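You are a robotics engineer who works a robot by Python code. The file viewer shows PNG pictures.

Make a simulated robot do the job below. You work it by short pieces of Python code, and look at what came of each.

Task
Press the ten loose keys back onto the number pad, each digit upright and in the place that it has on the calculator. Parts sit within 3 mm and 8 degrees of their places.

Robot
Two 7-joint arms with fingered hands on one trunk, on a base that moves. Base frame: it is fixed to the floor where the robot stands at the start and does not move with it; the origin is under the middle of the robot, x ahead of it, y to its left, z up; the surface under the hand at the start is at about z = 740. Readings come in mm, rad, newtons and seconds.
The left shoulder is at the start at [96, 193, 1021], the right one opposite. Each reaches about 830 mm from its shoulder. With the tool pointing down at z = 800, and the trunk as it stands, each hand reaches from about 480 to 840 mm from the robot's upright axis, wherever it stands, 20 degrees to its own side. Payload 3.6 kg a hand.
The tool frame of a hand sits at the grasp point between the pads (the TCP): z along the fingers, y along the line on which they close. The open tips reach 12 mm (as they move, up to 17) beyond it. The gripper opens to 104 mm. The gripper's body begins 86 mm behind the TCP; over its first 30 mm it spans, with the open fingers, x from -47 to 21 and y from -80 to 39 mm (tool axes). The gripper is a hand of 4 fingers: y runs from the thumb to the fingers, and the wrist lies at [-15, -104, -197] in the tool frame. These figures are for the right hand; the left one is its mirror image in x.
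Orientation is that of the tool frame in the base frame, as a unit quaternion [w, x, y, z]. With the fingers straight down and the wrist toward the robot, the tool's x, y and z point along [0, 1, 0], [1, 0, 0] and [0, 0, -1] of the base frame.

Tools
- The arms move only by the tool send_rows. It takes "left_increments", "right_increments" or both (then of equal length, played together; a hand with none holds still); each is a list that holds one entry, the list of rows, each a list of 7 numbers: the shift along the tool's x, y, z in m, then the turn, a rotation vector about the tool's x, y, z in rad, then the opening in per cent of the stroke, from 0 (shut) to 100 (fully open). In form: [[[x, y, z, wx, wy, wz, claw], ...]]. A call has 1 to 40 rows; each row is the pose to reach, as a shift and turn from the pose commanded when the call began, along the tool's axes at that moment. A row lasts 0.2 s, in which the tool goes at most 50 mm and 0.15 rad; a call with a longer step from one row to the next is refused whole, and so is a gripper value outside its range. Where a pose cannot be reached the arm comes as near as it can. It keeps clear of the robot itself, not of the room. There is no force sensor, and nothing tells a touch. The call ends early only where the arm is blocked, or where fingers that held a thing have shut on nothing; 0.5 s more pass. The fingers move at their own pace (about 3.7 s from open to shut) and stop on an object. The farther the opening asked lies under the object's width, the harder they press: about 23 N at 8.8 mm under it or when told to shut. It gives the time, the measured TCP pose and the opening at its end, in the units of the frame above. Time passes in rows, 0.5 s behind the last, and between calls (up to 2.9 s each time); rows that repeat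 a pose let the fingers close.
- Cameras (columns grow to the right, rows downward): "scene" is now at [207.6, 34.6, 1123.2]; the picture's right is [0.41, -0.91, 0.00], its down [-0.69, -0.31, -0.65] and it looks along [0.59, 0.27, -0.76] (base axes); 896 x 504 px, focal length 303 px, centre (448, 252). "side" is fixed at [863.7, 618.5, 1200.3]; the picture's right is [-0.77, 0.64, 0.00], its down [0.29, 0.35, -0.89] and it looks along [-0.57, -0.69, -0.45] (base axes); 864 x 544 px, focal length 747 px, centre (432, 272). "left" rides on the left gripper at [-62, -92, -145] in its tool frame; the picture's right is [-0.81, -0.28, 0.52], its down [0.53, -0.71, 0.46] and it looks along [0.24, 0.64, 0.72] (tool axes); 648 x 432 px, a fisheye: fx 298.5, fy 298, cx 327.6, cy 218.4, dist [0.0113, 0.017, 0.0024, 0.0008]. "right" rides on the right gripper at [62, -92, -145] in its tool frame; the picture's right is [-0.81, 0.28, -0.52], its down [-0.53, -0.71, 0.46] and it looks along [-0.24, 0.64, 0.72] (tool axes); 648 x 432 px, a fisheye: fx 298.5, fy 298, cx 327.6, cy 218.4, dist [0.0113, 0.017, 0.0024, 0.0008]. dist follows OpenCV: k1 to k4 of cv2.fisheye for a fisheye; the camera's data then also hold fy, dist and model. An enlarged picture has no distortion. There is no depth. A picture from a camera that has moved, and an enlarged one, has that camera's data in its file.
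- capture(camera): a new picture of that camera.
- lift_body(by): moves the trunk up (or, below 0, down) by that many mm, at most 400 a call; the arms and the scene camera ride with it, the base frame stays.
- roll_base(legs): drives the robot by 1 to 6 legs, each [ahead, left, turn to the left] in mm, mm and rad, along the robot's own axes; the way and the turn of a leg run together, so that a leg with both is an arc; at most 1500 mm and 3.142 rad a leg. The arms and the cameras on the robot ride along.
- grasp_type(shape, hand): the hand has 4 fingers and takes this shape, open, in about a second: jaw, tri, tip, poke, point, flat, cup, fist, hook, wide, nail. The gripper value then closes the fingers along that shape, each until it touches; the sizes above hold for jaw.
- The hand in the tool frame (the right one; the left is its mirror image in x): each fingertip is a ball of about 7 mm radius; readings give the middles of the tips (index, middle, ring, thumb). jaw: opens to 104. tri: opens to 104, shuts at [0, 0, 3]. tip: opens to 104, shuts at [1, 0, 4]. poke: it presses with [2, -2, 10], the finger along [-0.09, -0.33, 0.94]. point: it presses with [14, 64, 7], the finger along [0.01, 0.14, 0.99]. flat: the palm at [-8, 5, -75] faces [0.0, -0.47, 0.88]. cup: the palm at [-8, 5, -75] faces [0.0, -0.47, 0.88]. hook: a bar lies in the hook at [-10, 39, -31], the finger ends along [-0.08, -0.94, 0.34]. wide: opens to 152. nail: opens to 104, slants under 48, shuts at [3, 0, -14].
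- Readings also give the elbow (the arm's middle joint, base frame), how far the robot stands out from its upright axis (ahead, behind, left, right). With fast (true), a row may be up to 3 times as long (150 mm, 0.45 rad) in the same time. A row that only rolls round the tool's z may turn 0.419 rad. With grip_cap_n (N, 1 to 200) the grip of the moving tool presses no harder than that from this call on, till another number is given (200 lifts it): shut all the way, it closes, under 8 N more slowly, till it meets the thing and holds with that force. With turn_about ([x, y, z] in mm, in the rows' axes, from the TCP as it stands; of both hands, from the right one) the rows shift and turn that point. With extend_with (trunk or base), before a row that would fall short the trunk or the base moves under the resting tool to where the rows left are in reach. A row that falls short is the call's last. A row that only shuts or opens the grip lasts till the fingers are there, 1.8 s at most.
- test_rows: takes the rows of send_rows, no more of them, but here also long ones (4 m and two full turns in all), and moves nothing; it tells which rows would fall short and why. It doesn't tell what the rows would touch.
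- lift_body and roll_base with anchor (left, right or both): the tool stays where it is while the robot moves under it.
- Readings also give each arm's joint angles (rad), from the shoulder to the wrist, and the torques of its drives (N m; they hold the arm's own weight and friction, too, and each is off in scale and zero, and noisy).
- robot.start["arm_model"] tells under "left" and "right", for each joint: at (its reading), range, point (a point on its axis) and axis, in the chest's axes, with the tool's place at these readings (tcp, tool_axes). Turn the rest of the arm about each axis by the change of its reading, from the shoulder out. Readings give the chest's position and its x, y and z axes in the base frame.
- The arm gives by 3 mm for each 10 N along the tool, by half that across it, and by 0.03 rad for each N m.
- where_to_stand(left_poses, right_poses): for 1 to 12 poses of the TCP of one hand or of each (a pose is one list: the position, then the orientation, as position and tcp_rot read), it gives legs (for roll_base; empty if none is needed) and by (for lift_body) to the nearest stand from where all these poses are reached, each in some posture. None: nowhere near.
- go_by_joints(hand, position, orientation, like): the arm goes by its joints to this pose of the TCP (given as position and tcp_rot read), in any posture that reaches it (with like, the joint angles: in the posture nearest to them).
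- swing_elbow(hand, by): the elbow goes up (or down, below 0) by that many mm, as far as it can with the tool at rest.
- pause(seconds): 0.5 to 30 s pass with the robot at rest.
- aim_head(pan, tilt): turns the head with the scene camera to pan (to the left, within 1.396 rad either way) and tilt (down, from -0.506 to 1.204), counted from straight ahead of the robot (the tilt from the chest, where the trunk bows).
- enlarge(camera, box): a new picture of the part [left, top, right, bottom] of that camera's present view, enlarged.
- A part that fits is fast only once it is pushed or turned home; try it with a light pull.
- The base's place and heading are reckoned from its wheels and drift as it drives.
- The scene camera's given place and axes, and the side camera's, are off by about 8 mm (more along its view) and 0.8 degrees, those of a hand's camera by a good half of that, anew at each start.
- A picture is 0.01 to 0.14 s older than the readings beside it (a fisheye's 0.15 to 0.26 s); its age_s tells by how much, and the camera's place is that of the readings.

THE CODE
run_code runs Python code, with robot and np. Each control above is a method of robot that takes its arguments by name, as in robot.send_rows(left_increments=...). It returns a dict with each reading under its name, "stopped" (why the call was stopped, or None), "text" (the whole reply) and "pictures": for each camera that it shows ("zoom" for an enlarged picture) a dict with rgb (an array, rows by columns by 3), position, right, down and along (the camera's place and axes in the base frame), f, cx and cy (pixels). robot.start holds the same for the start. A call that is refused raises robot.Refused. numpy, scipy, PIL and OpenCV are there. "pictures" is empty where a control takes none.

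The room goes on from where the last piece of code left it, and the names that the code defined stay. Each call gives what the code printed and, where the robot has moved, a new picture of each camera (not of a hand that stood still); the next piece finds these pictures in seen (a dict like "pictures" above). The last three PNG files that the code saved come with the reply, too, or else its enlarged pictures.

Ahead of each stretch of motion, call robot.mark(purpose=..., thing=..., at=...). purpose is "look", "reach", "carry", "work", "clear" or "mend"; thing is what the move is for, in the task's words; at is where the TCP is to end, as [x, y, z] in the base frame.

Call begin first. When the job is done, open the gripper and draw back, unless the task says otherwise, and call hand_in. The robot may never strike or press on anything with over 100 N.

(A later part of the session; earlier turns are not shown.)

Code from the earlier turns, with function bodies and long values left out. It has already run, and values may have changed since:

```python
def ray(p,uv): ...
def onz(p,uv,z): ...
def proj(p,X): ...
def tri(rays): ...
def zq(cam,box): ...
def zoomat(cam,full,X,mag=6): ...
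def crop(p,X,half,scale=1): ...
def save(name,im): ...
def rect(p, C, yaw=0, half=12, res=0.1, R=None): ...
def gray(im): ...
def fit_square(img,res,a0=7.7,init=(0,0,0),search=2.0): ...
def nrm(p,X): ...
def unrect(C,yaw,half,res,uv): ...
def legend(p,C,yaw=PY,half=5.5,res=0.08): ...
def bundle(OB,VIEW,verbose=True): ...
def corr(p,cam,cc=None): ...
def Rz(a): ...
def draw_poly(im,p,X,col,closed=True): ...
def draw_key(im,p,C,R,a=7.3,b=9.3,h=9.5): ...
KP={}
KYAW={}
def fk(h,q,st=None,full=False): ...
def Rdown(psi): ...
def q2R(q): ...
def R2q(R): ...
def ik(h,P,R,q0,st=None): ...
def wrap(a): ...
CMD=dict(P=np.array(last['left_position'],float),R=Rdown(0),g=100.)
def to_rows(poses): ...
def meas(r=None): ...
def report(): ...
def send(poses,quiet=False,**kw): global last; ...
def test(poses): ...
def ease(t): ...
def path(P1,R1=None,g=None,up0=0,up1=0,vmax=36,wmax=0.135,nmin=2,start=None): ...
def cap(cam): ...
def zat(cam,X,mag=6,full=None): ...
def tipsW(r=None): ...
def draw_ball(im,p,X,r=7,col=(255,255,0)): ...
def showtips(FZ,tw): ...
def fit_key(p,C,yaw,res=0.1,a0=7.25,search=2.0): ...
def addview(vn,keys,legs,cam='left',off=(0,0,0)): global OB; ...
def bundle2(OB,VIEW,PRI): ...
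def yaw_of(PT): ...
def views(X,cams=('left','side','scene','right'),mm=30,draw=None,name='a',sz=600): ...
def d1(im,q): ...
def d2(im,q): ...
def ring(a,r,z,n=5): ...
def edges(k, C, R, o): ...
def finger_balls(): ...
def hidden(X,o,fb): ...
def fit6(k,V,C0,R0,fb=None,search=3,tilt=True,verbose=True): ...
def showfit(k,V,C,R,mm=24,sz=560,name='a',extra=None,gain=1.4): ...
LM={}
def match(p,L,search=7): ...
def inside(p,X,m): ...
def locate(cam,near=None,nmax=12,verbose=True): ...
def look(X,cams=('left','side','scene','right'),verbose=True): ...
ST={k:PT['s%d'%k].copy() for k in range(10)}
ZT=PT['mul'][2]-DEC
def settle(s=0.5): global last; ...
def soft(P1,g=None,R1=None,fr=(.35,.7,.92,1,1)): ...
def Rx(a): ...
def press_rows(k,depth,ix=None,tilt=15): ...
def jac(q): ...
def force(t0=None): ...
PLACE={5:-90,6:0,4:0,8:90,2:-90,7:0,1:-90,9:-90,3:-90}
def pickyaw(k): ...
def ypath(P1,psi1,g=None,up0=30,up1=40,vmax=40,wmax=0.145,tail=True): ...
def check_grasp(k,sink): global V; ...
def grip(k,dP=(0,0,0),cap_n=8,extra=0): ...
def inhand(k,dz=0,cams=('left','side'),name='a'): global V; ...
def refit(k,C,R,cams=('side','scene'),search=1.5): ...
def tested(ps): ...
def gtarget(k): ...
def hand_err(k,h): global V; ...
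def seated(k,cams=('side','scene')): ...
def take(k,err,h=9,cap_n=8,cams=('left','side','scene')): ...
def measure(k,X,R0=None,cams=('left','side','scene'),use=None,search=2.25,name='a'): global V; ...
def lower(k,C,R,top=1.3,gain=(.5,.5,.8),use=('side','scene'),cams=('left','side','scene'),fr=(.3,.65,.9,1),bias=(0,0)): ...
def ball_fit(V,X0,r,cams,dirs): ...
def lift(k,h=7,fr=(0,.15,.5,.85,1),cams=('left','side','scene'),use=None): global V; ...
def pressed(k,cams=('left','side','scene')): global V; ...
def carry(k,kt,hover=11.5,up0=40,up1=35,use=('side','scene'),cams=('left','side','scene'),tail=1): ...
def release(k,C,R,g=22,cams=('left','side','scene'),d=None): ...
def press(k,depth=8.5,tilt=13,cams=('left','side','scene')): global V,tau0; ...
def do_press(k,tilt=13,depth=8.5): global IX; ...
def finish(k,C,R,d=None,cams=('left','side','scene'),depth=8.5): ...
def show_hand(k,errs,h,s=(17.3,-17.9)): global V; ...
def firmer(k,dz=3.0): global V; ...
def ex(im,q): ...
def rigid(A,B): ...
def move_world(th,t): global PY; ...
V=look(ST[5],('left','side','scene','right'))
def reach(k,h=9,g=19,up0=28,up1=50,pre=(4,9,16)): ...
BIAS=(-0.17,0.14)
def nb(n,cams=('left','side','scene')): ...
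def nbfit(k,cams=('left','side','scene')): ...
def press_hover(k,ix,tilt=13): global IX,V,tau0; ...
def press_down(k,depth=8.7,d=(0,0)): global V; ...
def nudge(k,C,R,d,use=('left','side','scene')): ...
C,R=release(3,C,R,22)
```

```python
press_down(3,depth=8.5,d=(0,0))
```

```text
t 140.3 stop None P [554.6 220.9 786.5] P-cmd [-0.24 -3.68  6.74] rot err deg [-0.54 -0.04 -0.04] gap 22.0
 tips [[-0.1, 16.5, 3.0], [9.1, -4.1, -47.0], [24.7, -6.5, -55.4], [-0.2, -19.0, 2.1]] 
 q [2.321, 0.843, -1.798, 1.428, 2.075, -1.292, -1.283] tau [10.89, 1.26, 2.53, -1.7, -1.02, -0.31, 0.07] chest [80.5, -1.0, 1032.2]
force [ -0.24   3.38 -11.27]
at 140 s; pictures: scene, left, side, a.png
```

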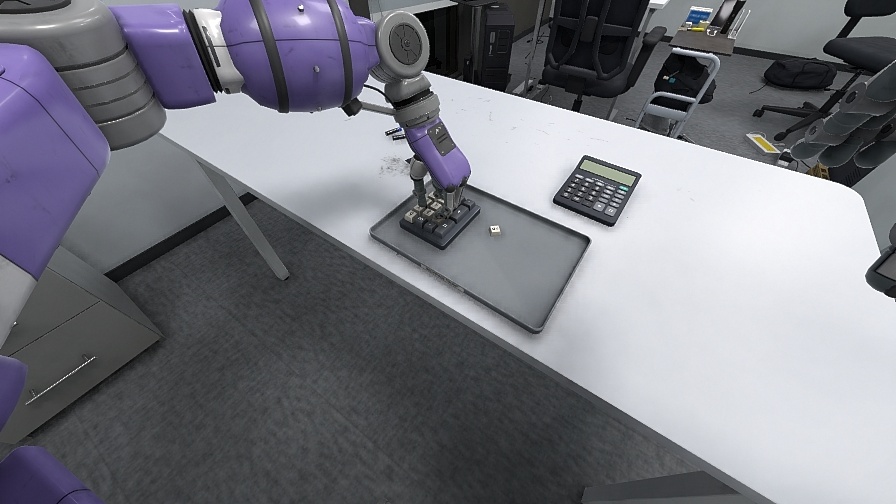

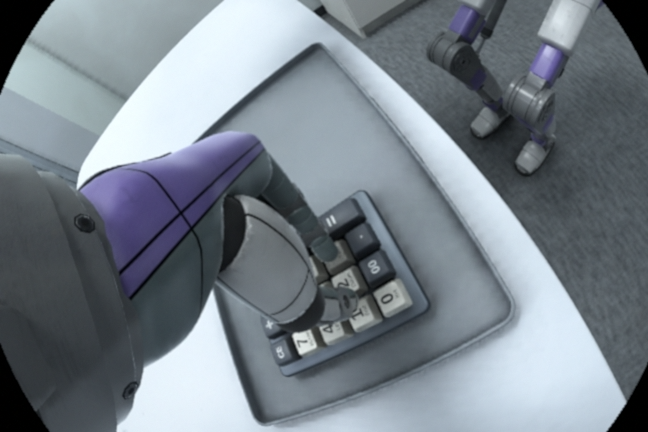

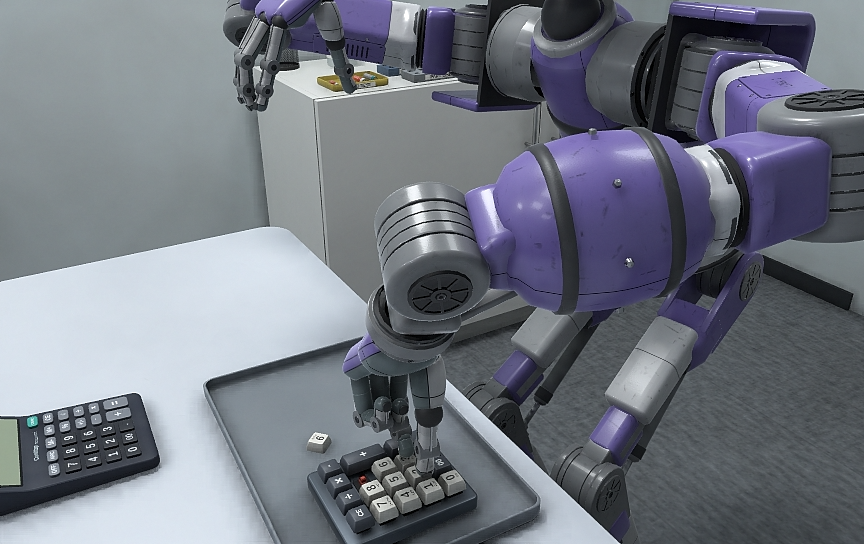

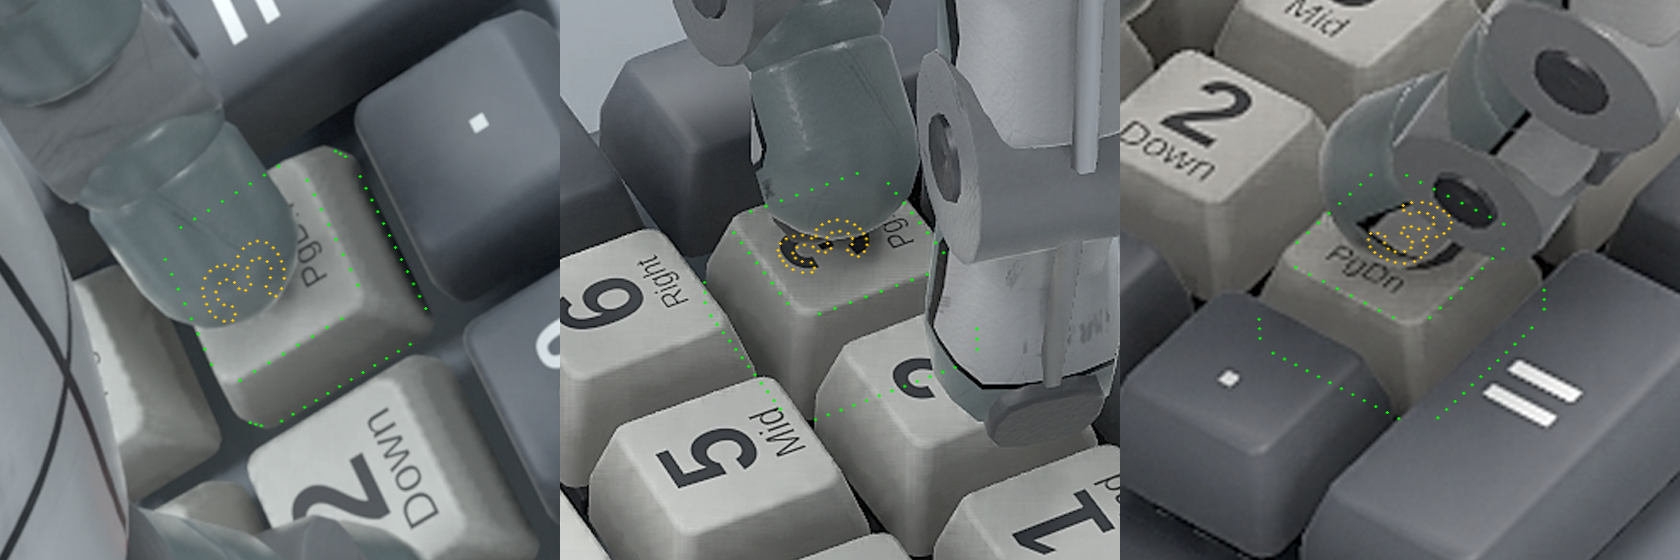

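```python
print(KP[9],np.degrees(KYAW[9]),np.degrees(pickyaw(9)),PLACE[9],gtarget(9))
X=np.array(KP[9],float)
W={c:corr(zat(c,X,6),c) for c in ('side','scene')}
C9,R9=fit6(9,W,X,Rz(KYAW[9]),finger_balls(),search=1.5)
showfit(9,W,C9,R9)
```

```text
[584.29 115.8  752.95] 122.01483419484047 32.014834194840475 -90 [584.29 115.8  752.95]
key 9 top [584.27 115.8  752.95] moved [-0.03 -0.    0.  ] yaw,pitch,roll [122.22  -0.31  -0.19] score [0.61 0.53] [220, 220]
at 140 s; pictures: a.png
```

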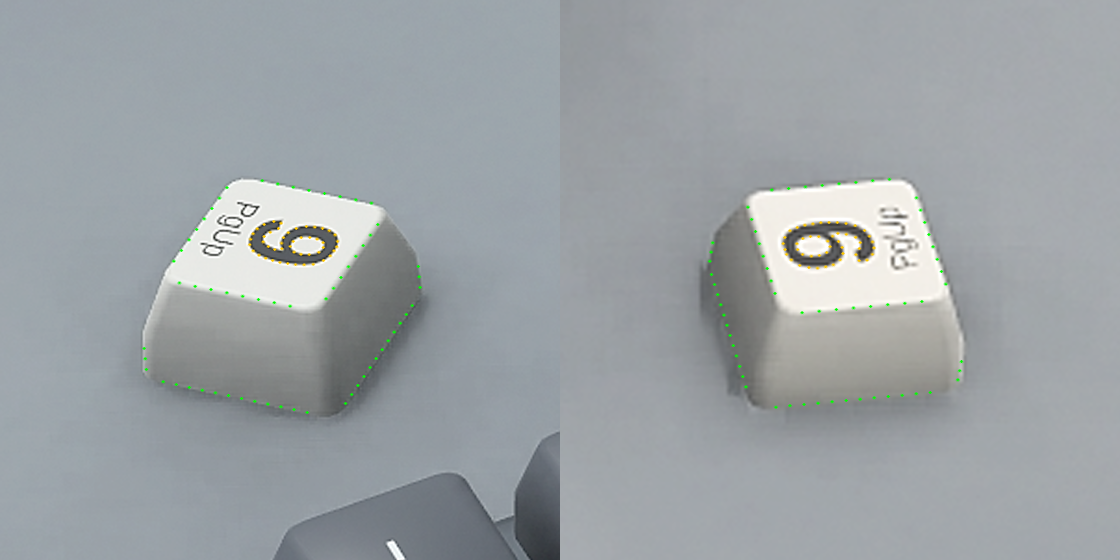

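```python
err=reach(9,g=22,h=9,up0=25,up1=50,pre=(3,6,10,16))
```

```text
rows 25 yaw 32.014834194840475
t 145.4 stop None P [585.3 117.5 767.2] P-cmd [0.19 0.54 1.05] rot err deg [-0.16 -0.04 -0.01] gap 22.8
 tips [[0.2, 19.2, 3.7], [9.1, -4.1, -47.0], [24.7, -6.5, -55.4], [-0.2, -19.0, 2.1]] 
 q [2.433, 0.504, -2.032, 1.826, 1.044, -1.401, 1.995] tau [16.75, 0.66, 5.89, -1.51, -0.64, -0.24, 0.12] chest [79.8, -0.7, 1032.0]
  left [9, 'eq', 'dot'] err mm med/max 0.03 0.03 [-0.14  1.33  0.97] [-0.07  0.05 -0.01]
hand off by [-0.01  2.23  0.  ] tool [1.89 1.17 0.  ] by depth [-0.31  1.58  1.  ] fk-cmd [-0.76 -0.93 -0.06]
at 145 s; pictures: scene, left, side, a.png
```

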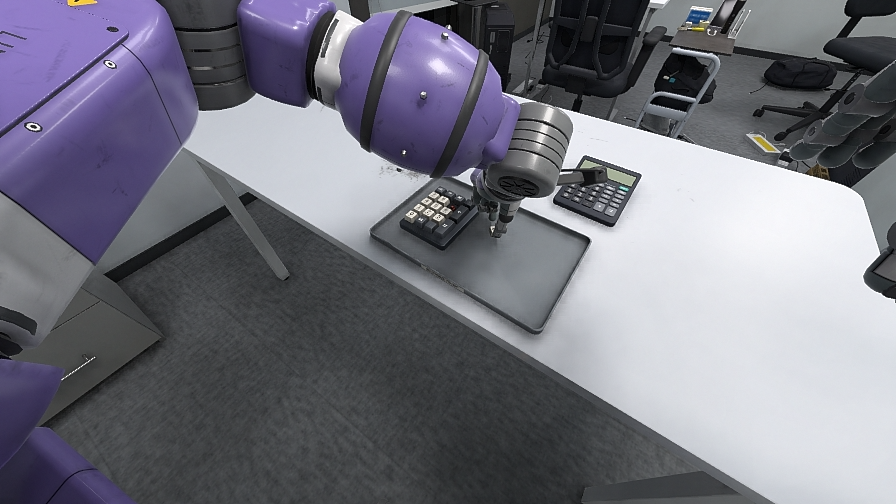

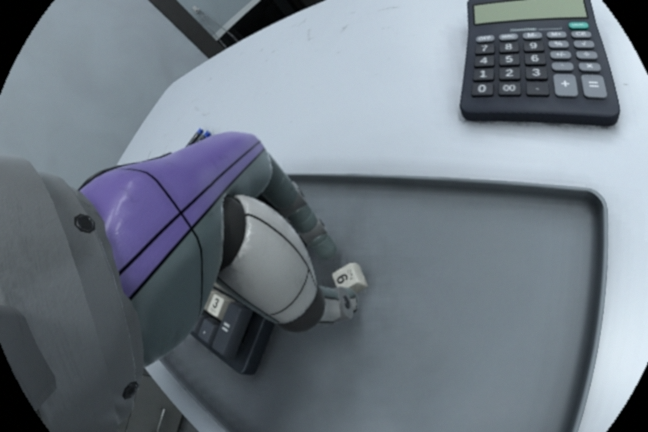

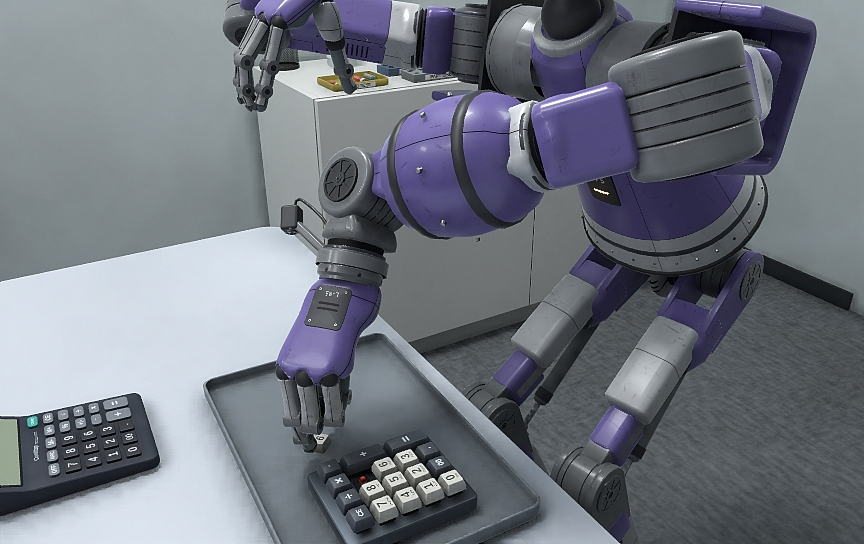

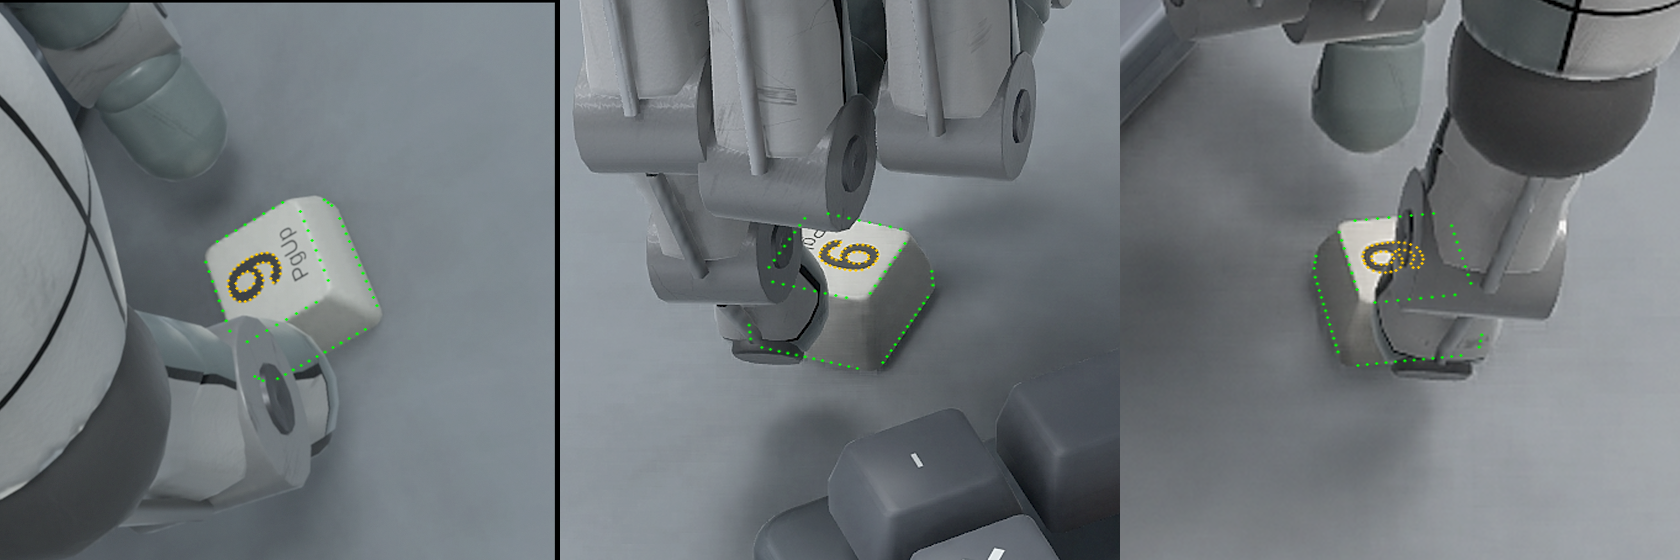

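```python
C,R=take(9,np.array([-0.16,1.85,0]),9.2)
```

```text
t 147.6 stop None P [585.5 115.3 758.7] P-cmd [0.23 0.19 1.75] rot err deg [-0.1   0.06 -0.07] gap 11.4
 tips [[-0.9, 11.7, 3.9], [9.2, -2.4, -51.7], [25.2, -6.8, -60.4], [-0.4, -13.9, 3.5]] 
 q [2.412, 0.497, -2.035, 1.819, 1.026, -1.396, 2.007] tau [16.68, 0.08, 5.86, -1.5, -0.6, -0.33, 0.17] chest [79.8, -0.7, 1032.0]
key 9 top [582.25 114.   752.44] moved [-2.04 -1.8  -0.5 ] yaw,pitch,roll [120.2   -1.15  -0.52] score [0.2 0.4 0.3] [58, 148, 73]
 key in camera [  5.66  34.92 177.69] cam in cmd tool [ -55.96  -90.33 -143.88] key in cmd tool [ 0.66 -3.14  4.5 ]
at 148 s; pictures: scene, left, side, a.png
```

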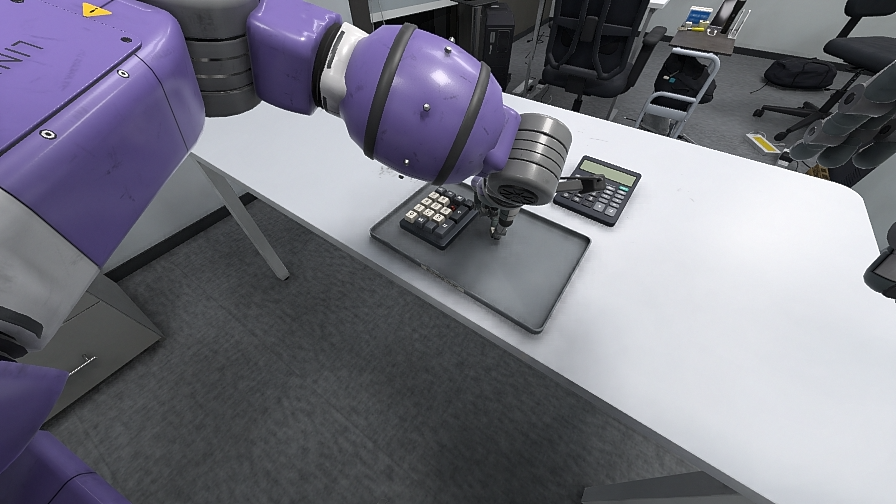

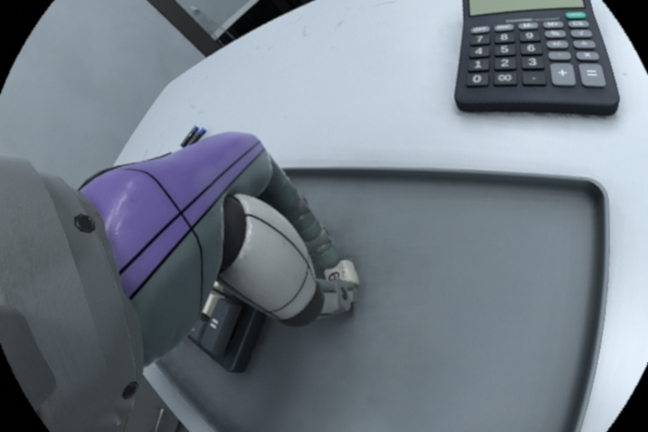

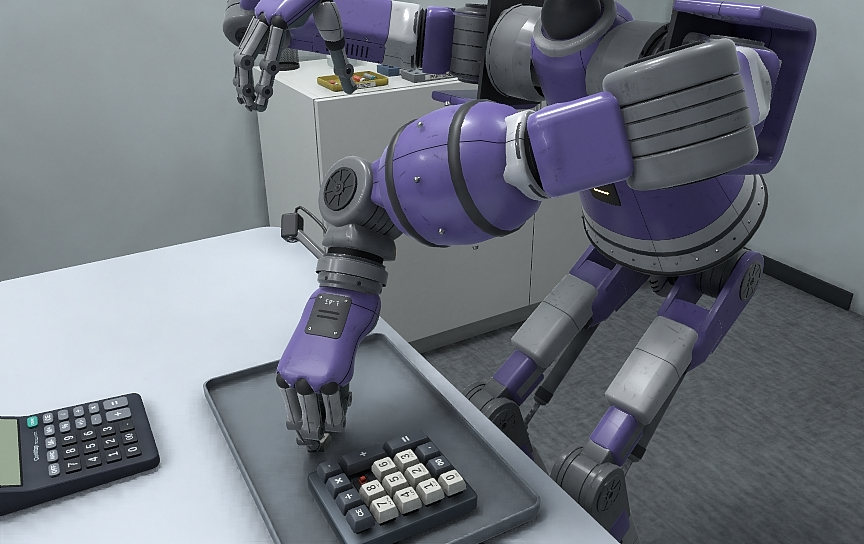

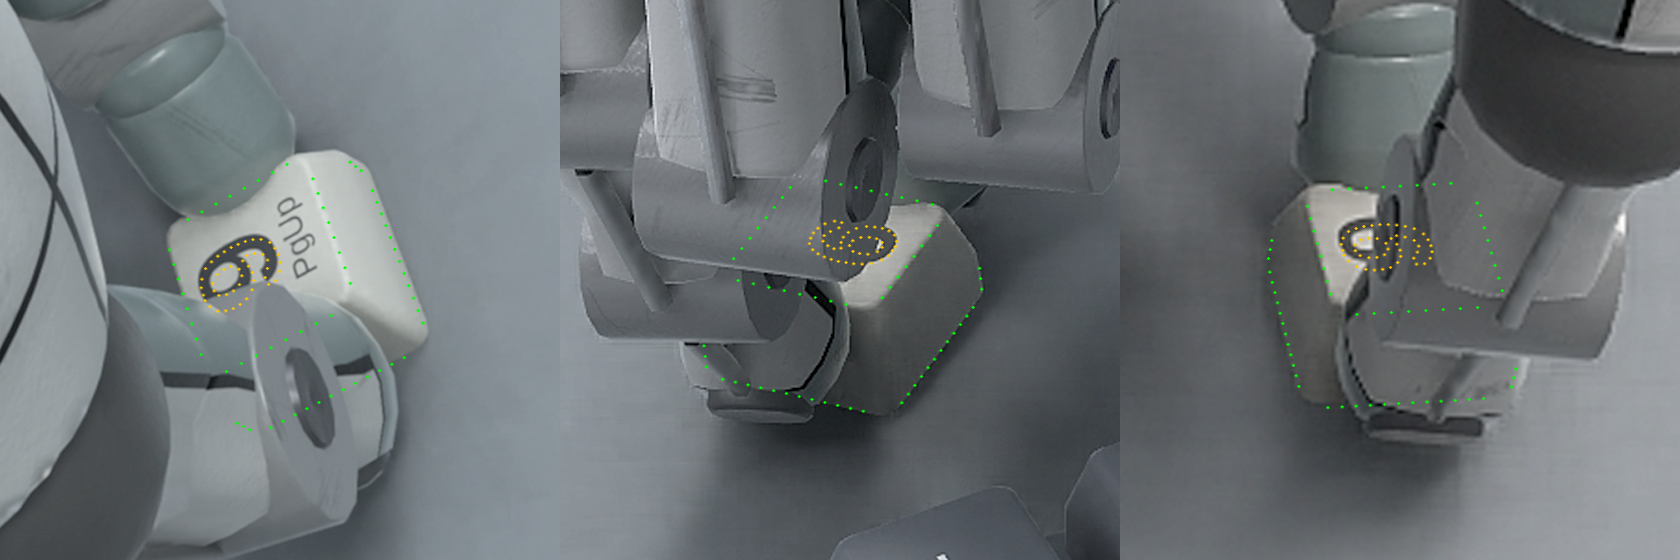

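```python
C,R=carry(9,np.array([-1.3,-0.6,4.4]),hover=14,up0=45,up1=35,tail=2,use=('side','scene'))
print(V['left']['position'][2]-ZT)
```

```text
rows 27 kt [-1.3 -0.6  4.4]
t 153.1 stop None P [593.8 198.7 791.7] P-cmd [ 0.23 -0.68  0.58] rot err deg [0.02 0.23 0.04] gap 10.0
 tips [[-0.9, 11.7, 3.9], [8.4, -1.8, -58.8], [25.3, -4.5, -65.7], [-1.2, -14.1, 3.0]] 
 q [2.238, 0.71, -1.733, 1.084, 2.306, -1.372, -1.503] tau [17.5, 0.96, 5.83, -0.94, 0.59, 0.01, 0.18] chest [79.9, -0.7, 1031.8]
fk-cmd [-0.19 -1.1   0.38]
key 9 top [592.35 201.2  786.49] moved [-0.06  0.98 -0.23] yaw,pitch,roll [-13.23  -0.54   1.38] score [0.77 0.64] [58, 173]
 foot - stem [ 0.08  1.18 10.48] top over seated 13.77 yaw err -1.9 key in cmd tool [-1.55 -1.55  4.63]
 key in camera [  6.22  34.45 177.82] cam in cmd tool [ -57.14  -88.87 -144.14]
162.53702003499325
at 153 s; pictures: scene, left, side, a.png
```

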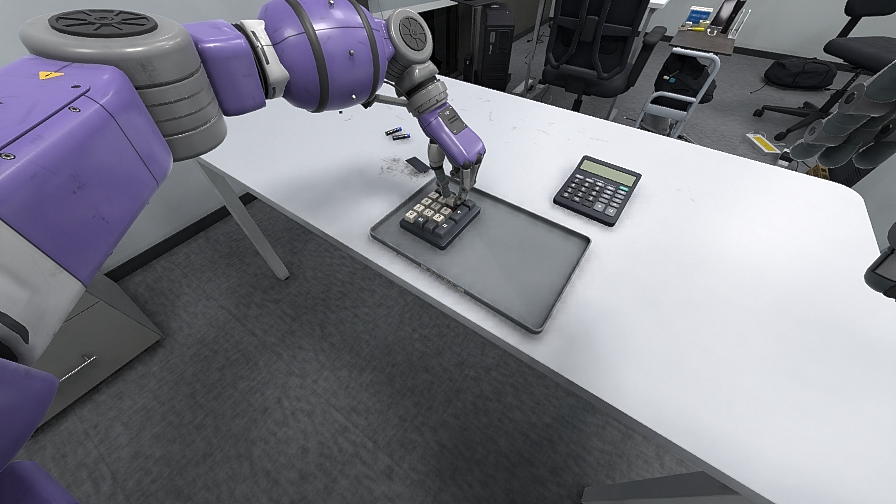

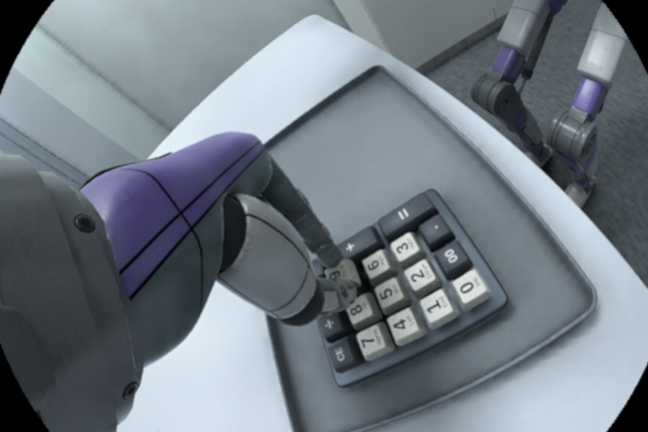

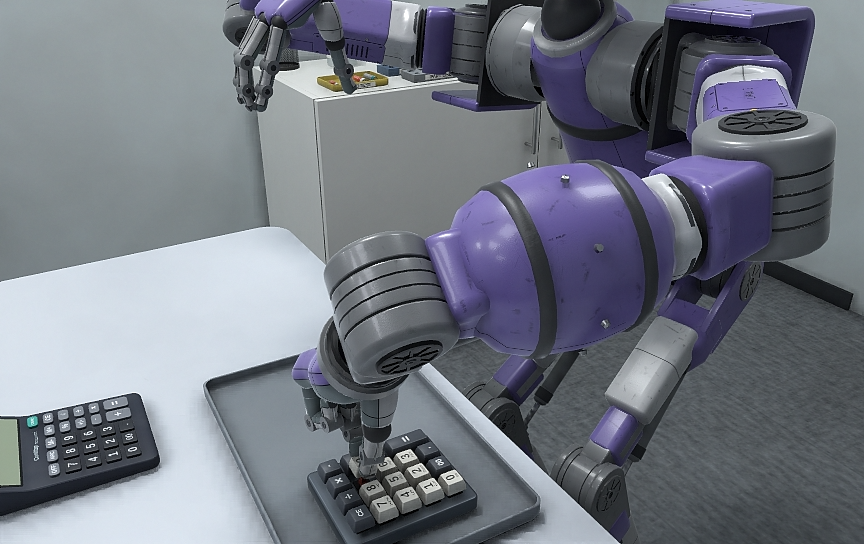

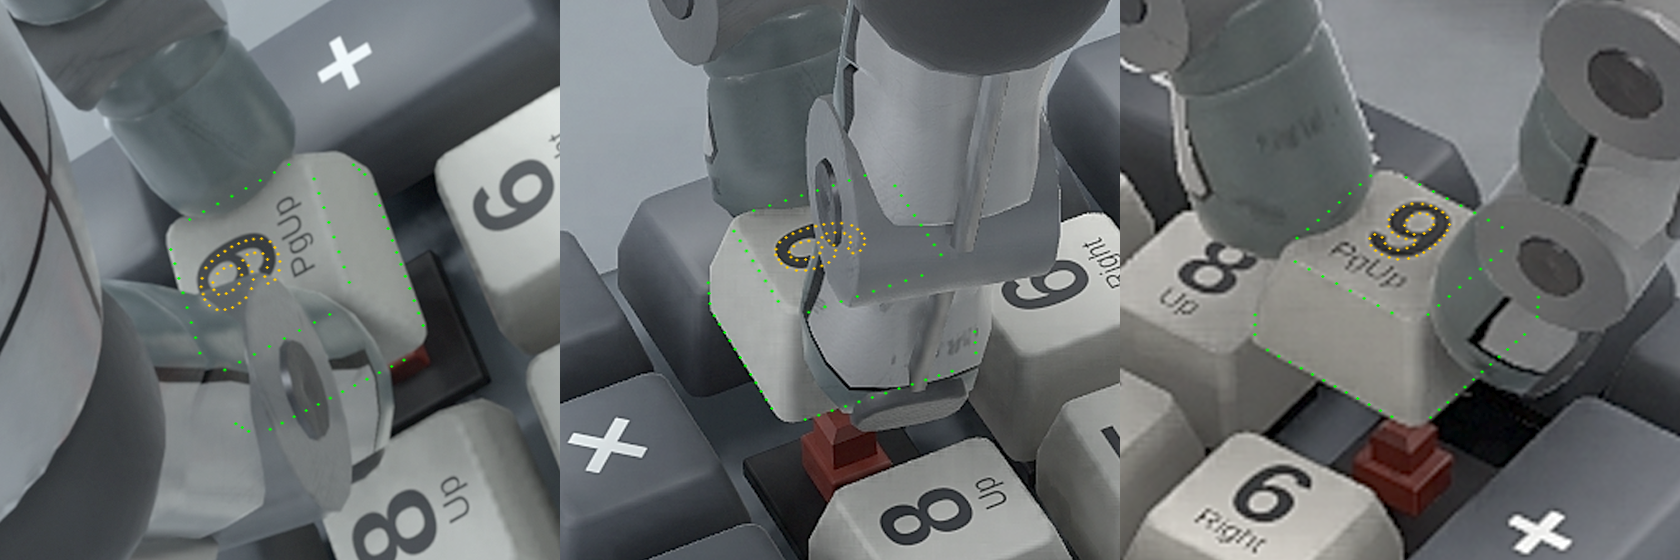

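```python
C,R=measure(9,C,R,search=.75,use=('left','side','scene')); print(V['left']['position'][2]-ZT, V['left'].get('age_s'))
C3,R3=fit6(9,{c:V[c] for c in('side','scene')},C,R,finger_balls(),search=0,verbose=False); print(' side+scene only: top',C3-ST[9],'foot',C3+R3@[0,0,-9.5]-ST[9])
for k in (3,1,7): nbfit(k)
```

```text
key 9 top [592.36 201.14 786.48] moved [ 0.01 -0.06 -0.02] yaw,pitch,roll [-13.31   0.62   0.65] score [0.57 0.74 0.62] [72, 57, 173]
 foot - stem [-0.13  1.05 10.46] top over seated 13.76 yaw err -2.0 key in cmd tool [-1.53 -1.49  4.64]
 key in camera [  6.18  34.43 177.83] cam in cmd tool [ -57.22  -88.78 -144.11]
162.50875939268428 0.22
 side+scene only: top [-0.05  0.97 20.  ] foot [ 0.07  1.21 10.5 ]
neighbour 3 [-0.3   0.15  0.02]
neighbour 1 [-0.38  0.21 -0.01]
neighbour 7 [-0.26  0.24 -0.02]
at 153 s; pictures: a.png
```

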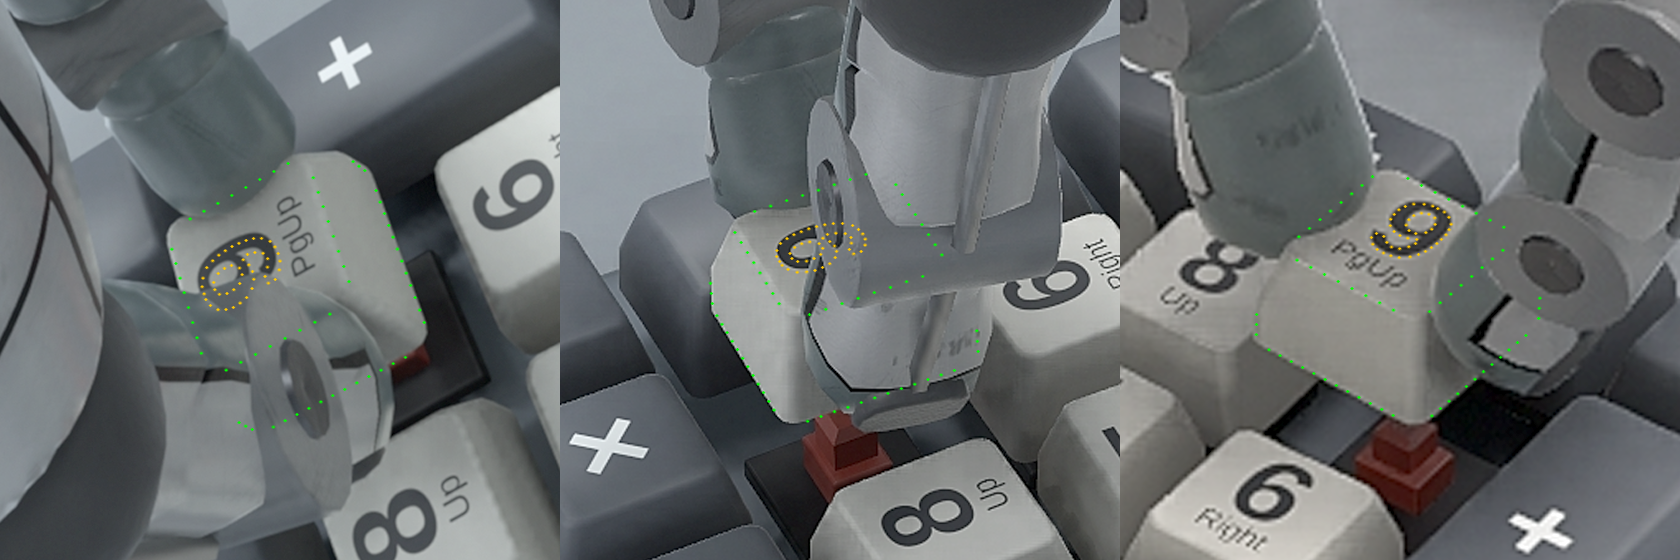

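```python
C,R=lower(9,C,R,top=8.0,gain=(0,0,0),bias=BIAS,fr=(.5,.9,1,1,1),use=('left','side','scene'))
print(V['left']['position'][2]-ZT)
C3,R3=fit6(9,{c:V[c] for c in('side','scene')},C,R,finger_balls(),search=0,verbose=False); print(' side+scene only: top',C3-ST[9],'foot',C3+R3@[0,0,-9.5]-ST[9])
nb('plus'); nbfit(8)
```

```text
t 154.2 stop None P [592.4 199.6 786.1] P-cmd [-1.11  1.11  0.74] rot err deg [0.01 0.11 0.16] gap 10.0
 tips [[-0.9, 11.7, 3.9], [8.4, -1.8, -58.8], [25.3, -4.5, -65.7], [-1.2, -14.1, 3.0]] 
 q [2.227, 0.71, -1.731, 1.087, 2.302, -1.363, -1.506] tau [18.39, 0.3, 5.94, -1.16, 0.62, -0.04, 0.2] chest [79.9, -0.7, 1031.8]
key 9 top [591.68 200.86 780.95] moved [-0.62  0.6   0.23] yaw,pitch,roll [-13.41  -0.37   0.87] score [0.41 0.84 0.67] [66, 68, 168]
 foot - stem [-0.64  0.77  4.93] top over seated 8.23 yaw err -2.1 key in cmd tool [-2.26 -1.96  4.42]
 key in camera [  5.9   34.1  177.76] cam in cmd tool [ -57.95  -89.33 -144.12]
156.7609645016629
 side+scene only: top [-0.71  0.66 14.44] foot [-0.55  0.84  4.94]
  plus left dz 0.1 0.98
  plus scene dz -0.04 0.96
neighbour 8 [-0.32  0.12  0.  ]
at 154 s; pictures: scene, left, side, a.png
```

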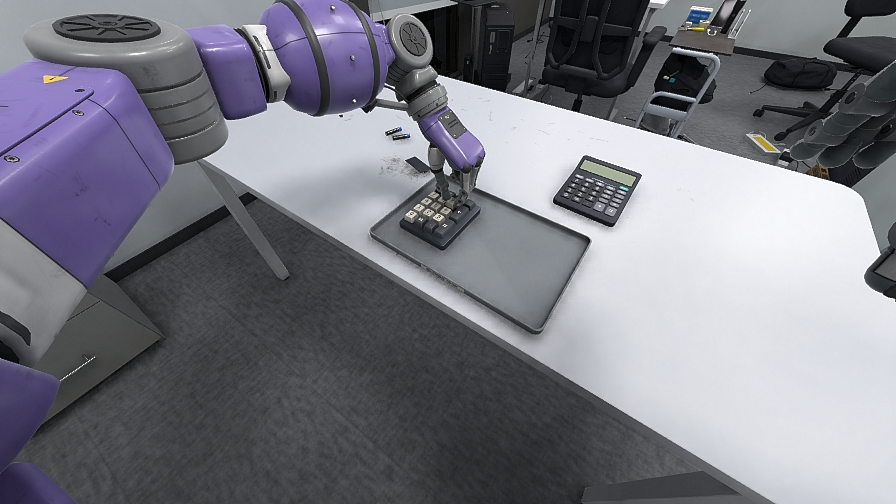

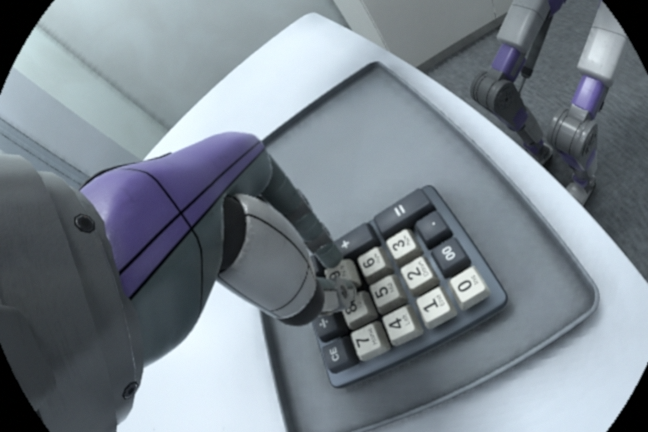

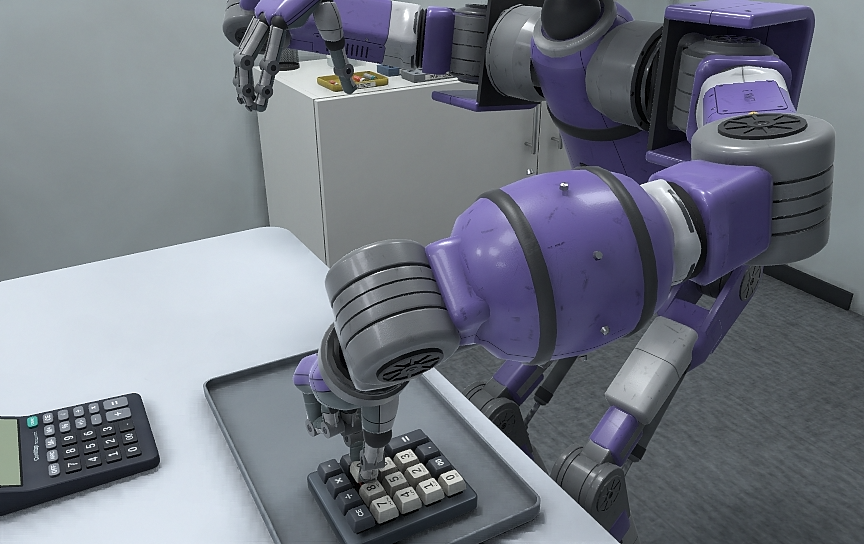

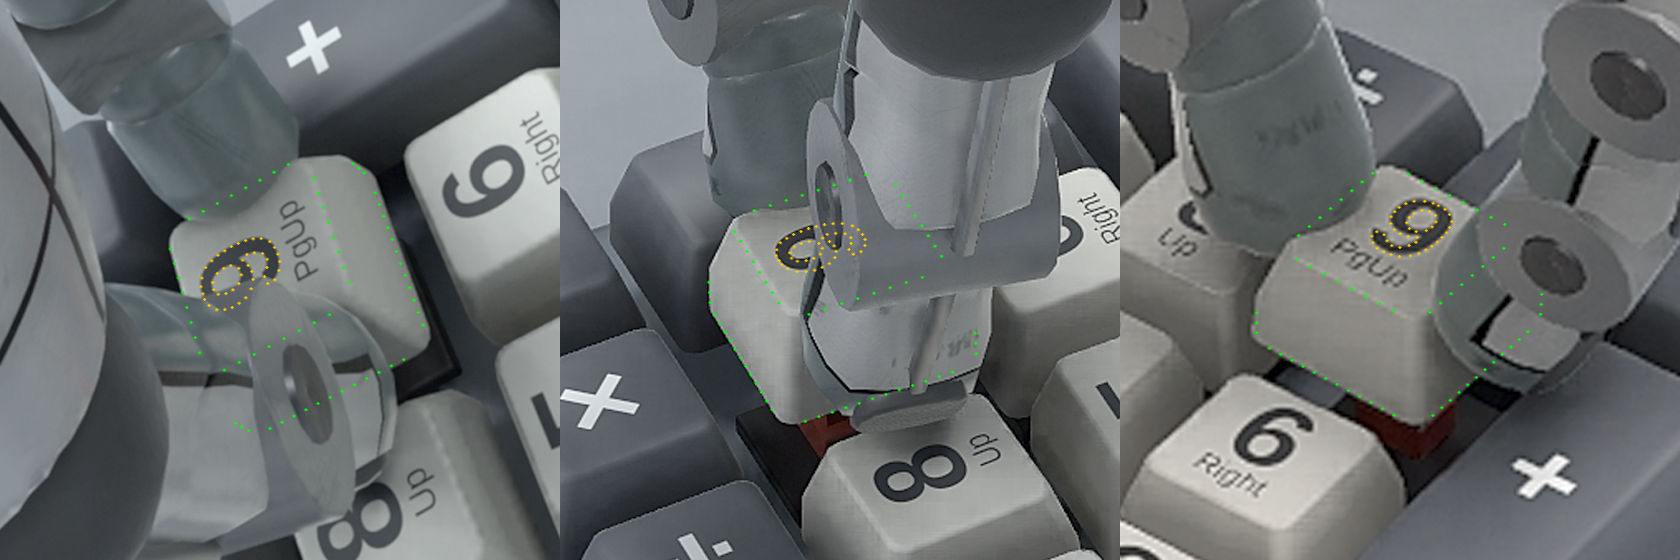

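```python
C,R=nudge(9,C,R,[0.3,-0.4,0.0]); print(V['left']['position'][2]-ZT)
```

```text
t 155.2 stop None P [592.8 196.3 786.5] P-cmd [-1.01 -1.79  1.14] rot err deg [0.01 0.11 0.16] gap 10.1
 tips [[-0.9, 11.7, 3.9], [8.4, -1.8, -58.8], [25.3, -4.5, -65.7], [-2.0, -13.7, 2.9]] 
 q [2.227, 0.709, -1.731, 1.086, 2.3, -1.363, -1.506] tau [17.87, 0.7, 5.88, -1.27, 0.64, -0.07, 0.18] chest [79.9, -0.7, 1031.8]
key 9 top [591.35 200.22 780.96] moved [-0.63 -0.24  0.01] yaw,pitch,roll [-8.69 -0.21  1.45] score [0.52 0.7  0.66] [64, 78, 179]
 foot - stem [-0.99  0.24  4.95] top over seated 8.24 yaw err 2.6 key in cmd tool [-2.83 -1.61  4.41]
 key in camera [  6.79  33.9  177.55] cam in cmd tool [ -57.96  -88.75 -144.21]
 side+scene only: top [-1.07 -0.01 14.44] foot [-1.03  0.17  4.94]
156.85480070651522
at 155 s; pictures: scene, side, a.png
```

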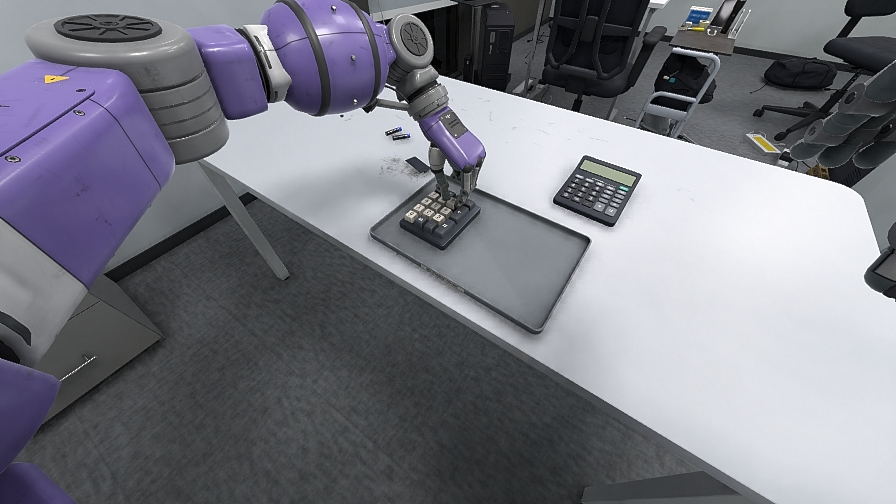

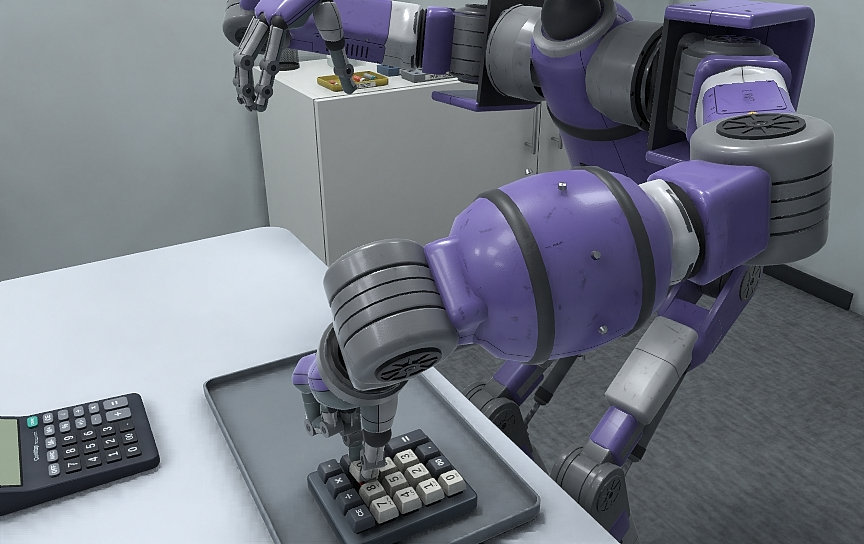

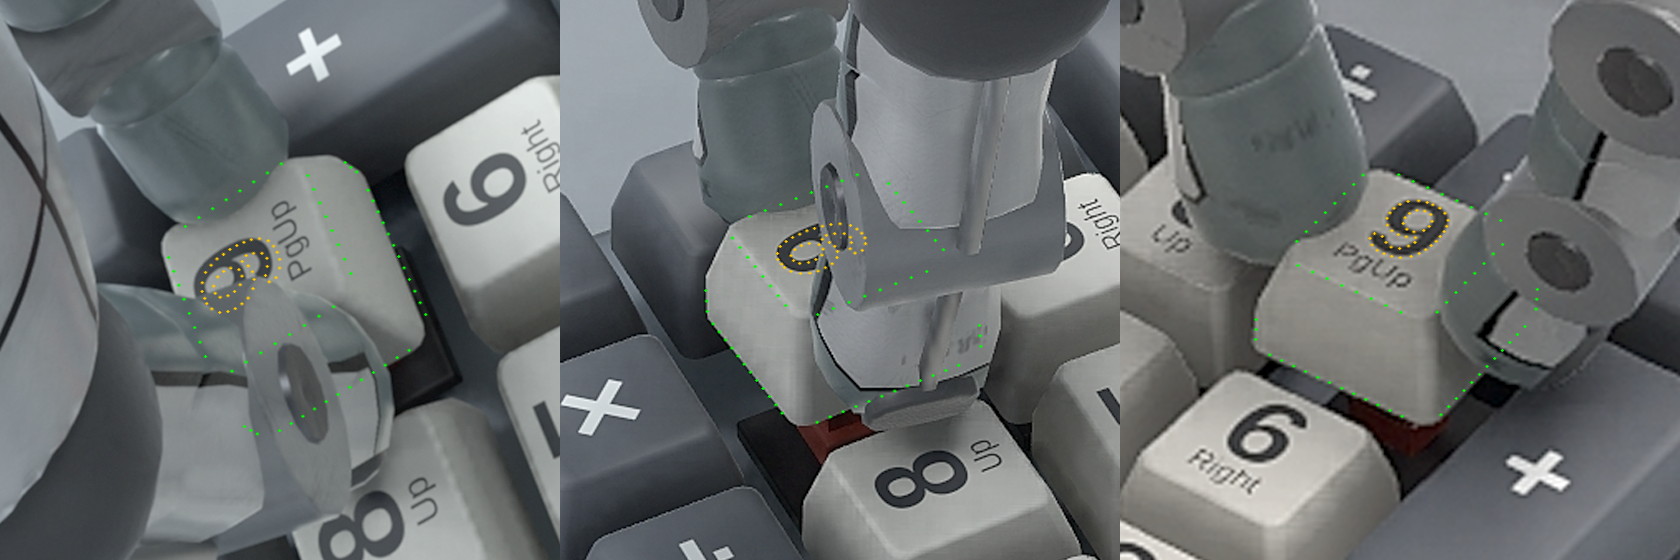

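```python
C,R=measure(9,C,R,search=.75,use=('side','scene'))
r=robot.capture(camera='side'); print({k:v for k,v in r.items() if k in('time','left_fingertips')}); print(r['text'][:600])
```

```text
key 9 top [591.36 200.22 780.95] moved [ 0.   -0.   -0.01] yaw,pitch,roll [-8.2   0.02  1.14] score [0.7  0.68] [78, 178]
 foot - stem [-1.04  0.19  4.93] top over seated 8.23 yaw err 3.1 key in cmd tool [-2.83 -1.61  4.42]
 key in camera [  6.78  33.91 177.56] cam in cmd tool [ -57.88  -88.67 -144.28]
{}
taken
at 155 s; pictures: a.png
```

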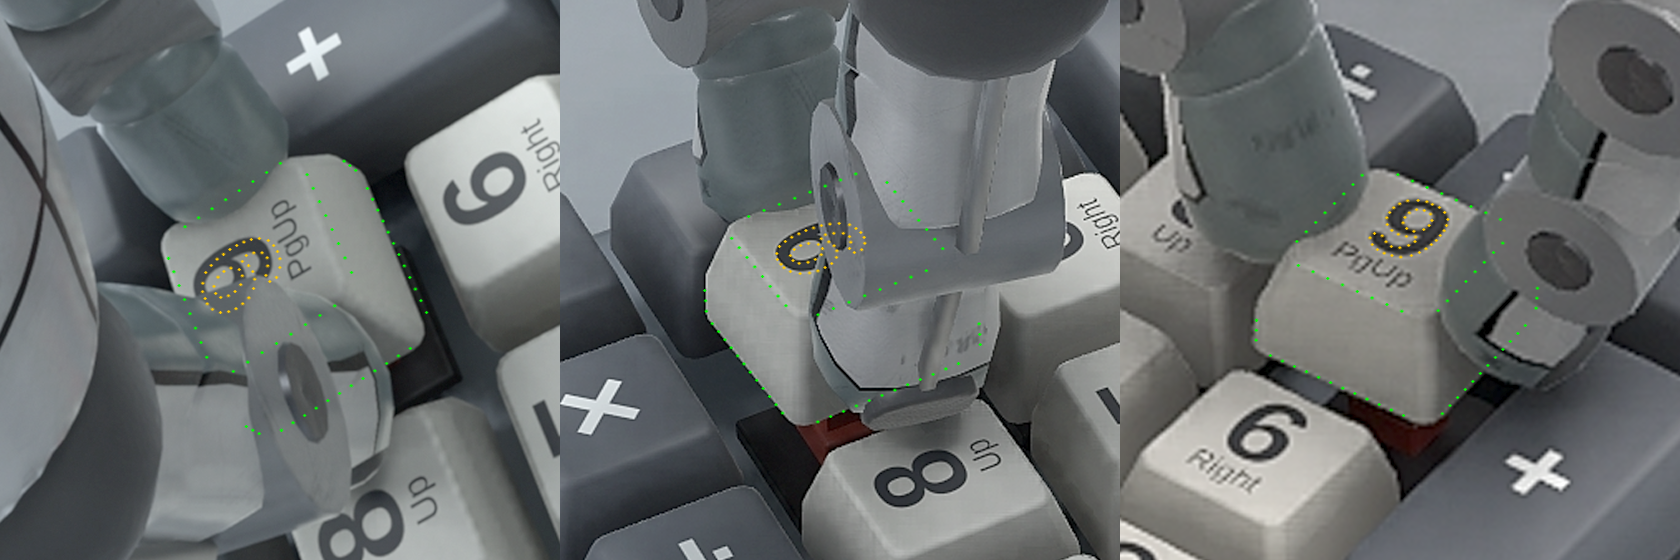

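```python
d=np.array([0.7,0,0]); send([(CMD['P']+d,CMD['R'],0)])
C,R=measure(9,C+d,R,search=.75,use=('side','scene'))
```

```text
t 155.7 stop None P [593.7 198.8 787.1] P-cmd [-0.81  0.71  1.74] rot err deg [0.01 0.11 0.16] gap 10.8
 tips [[-0.9, 11.7, 3.9], [8.4, -1.8, -58.8], [25.3, -4.5, -65.7], [-1.5, -14.4, 2.3]] 
 q [2.225, 0.705, -1.73, 1.077, 2.302, -1.367, -1.51] tau [17.6, 0.2, 6.07, -1.33, 0.66, -0.12, 0.13] chest [79.9, -0.7, 1031.8]
key 9 top [592.47 200.6  781.05] moved [0.42 0.38 0.11] yaw,pitch,roll [-8.77 -0.2   2.  ] score [0.85 0.68] [70, 172]
 foot - stem [0.14 0.7  5.05] top over seated 8.33 yaw err 2.5 key in cmd tool [-2.49 -2.06  4.31]
 key in camera [  5.98  34.81 177.24] cam in cmd tool [ -58.26  -88.36 -144.35]
at 156 s; pictures: scene, side, a.png
```

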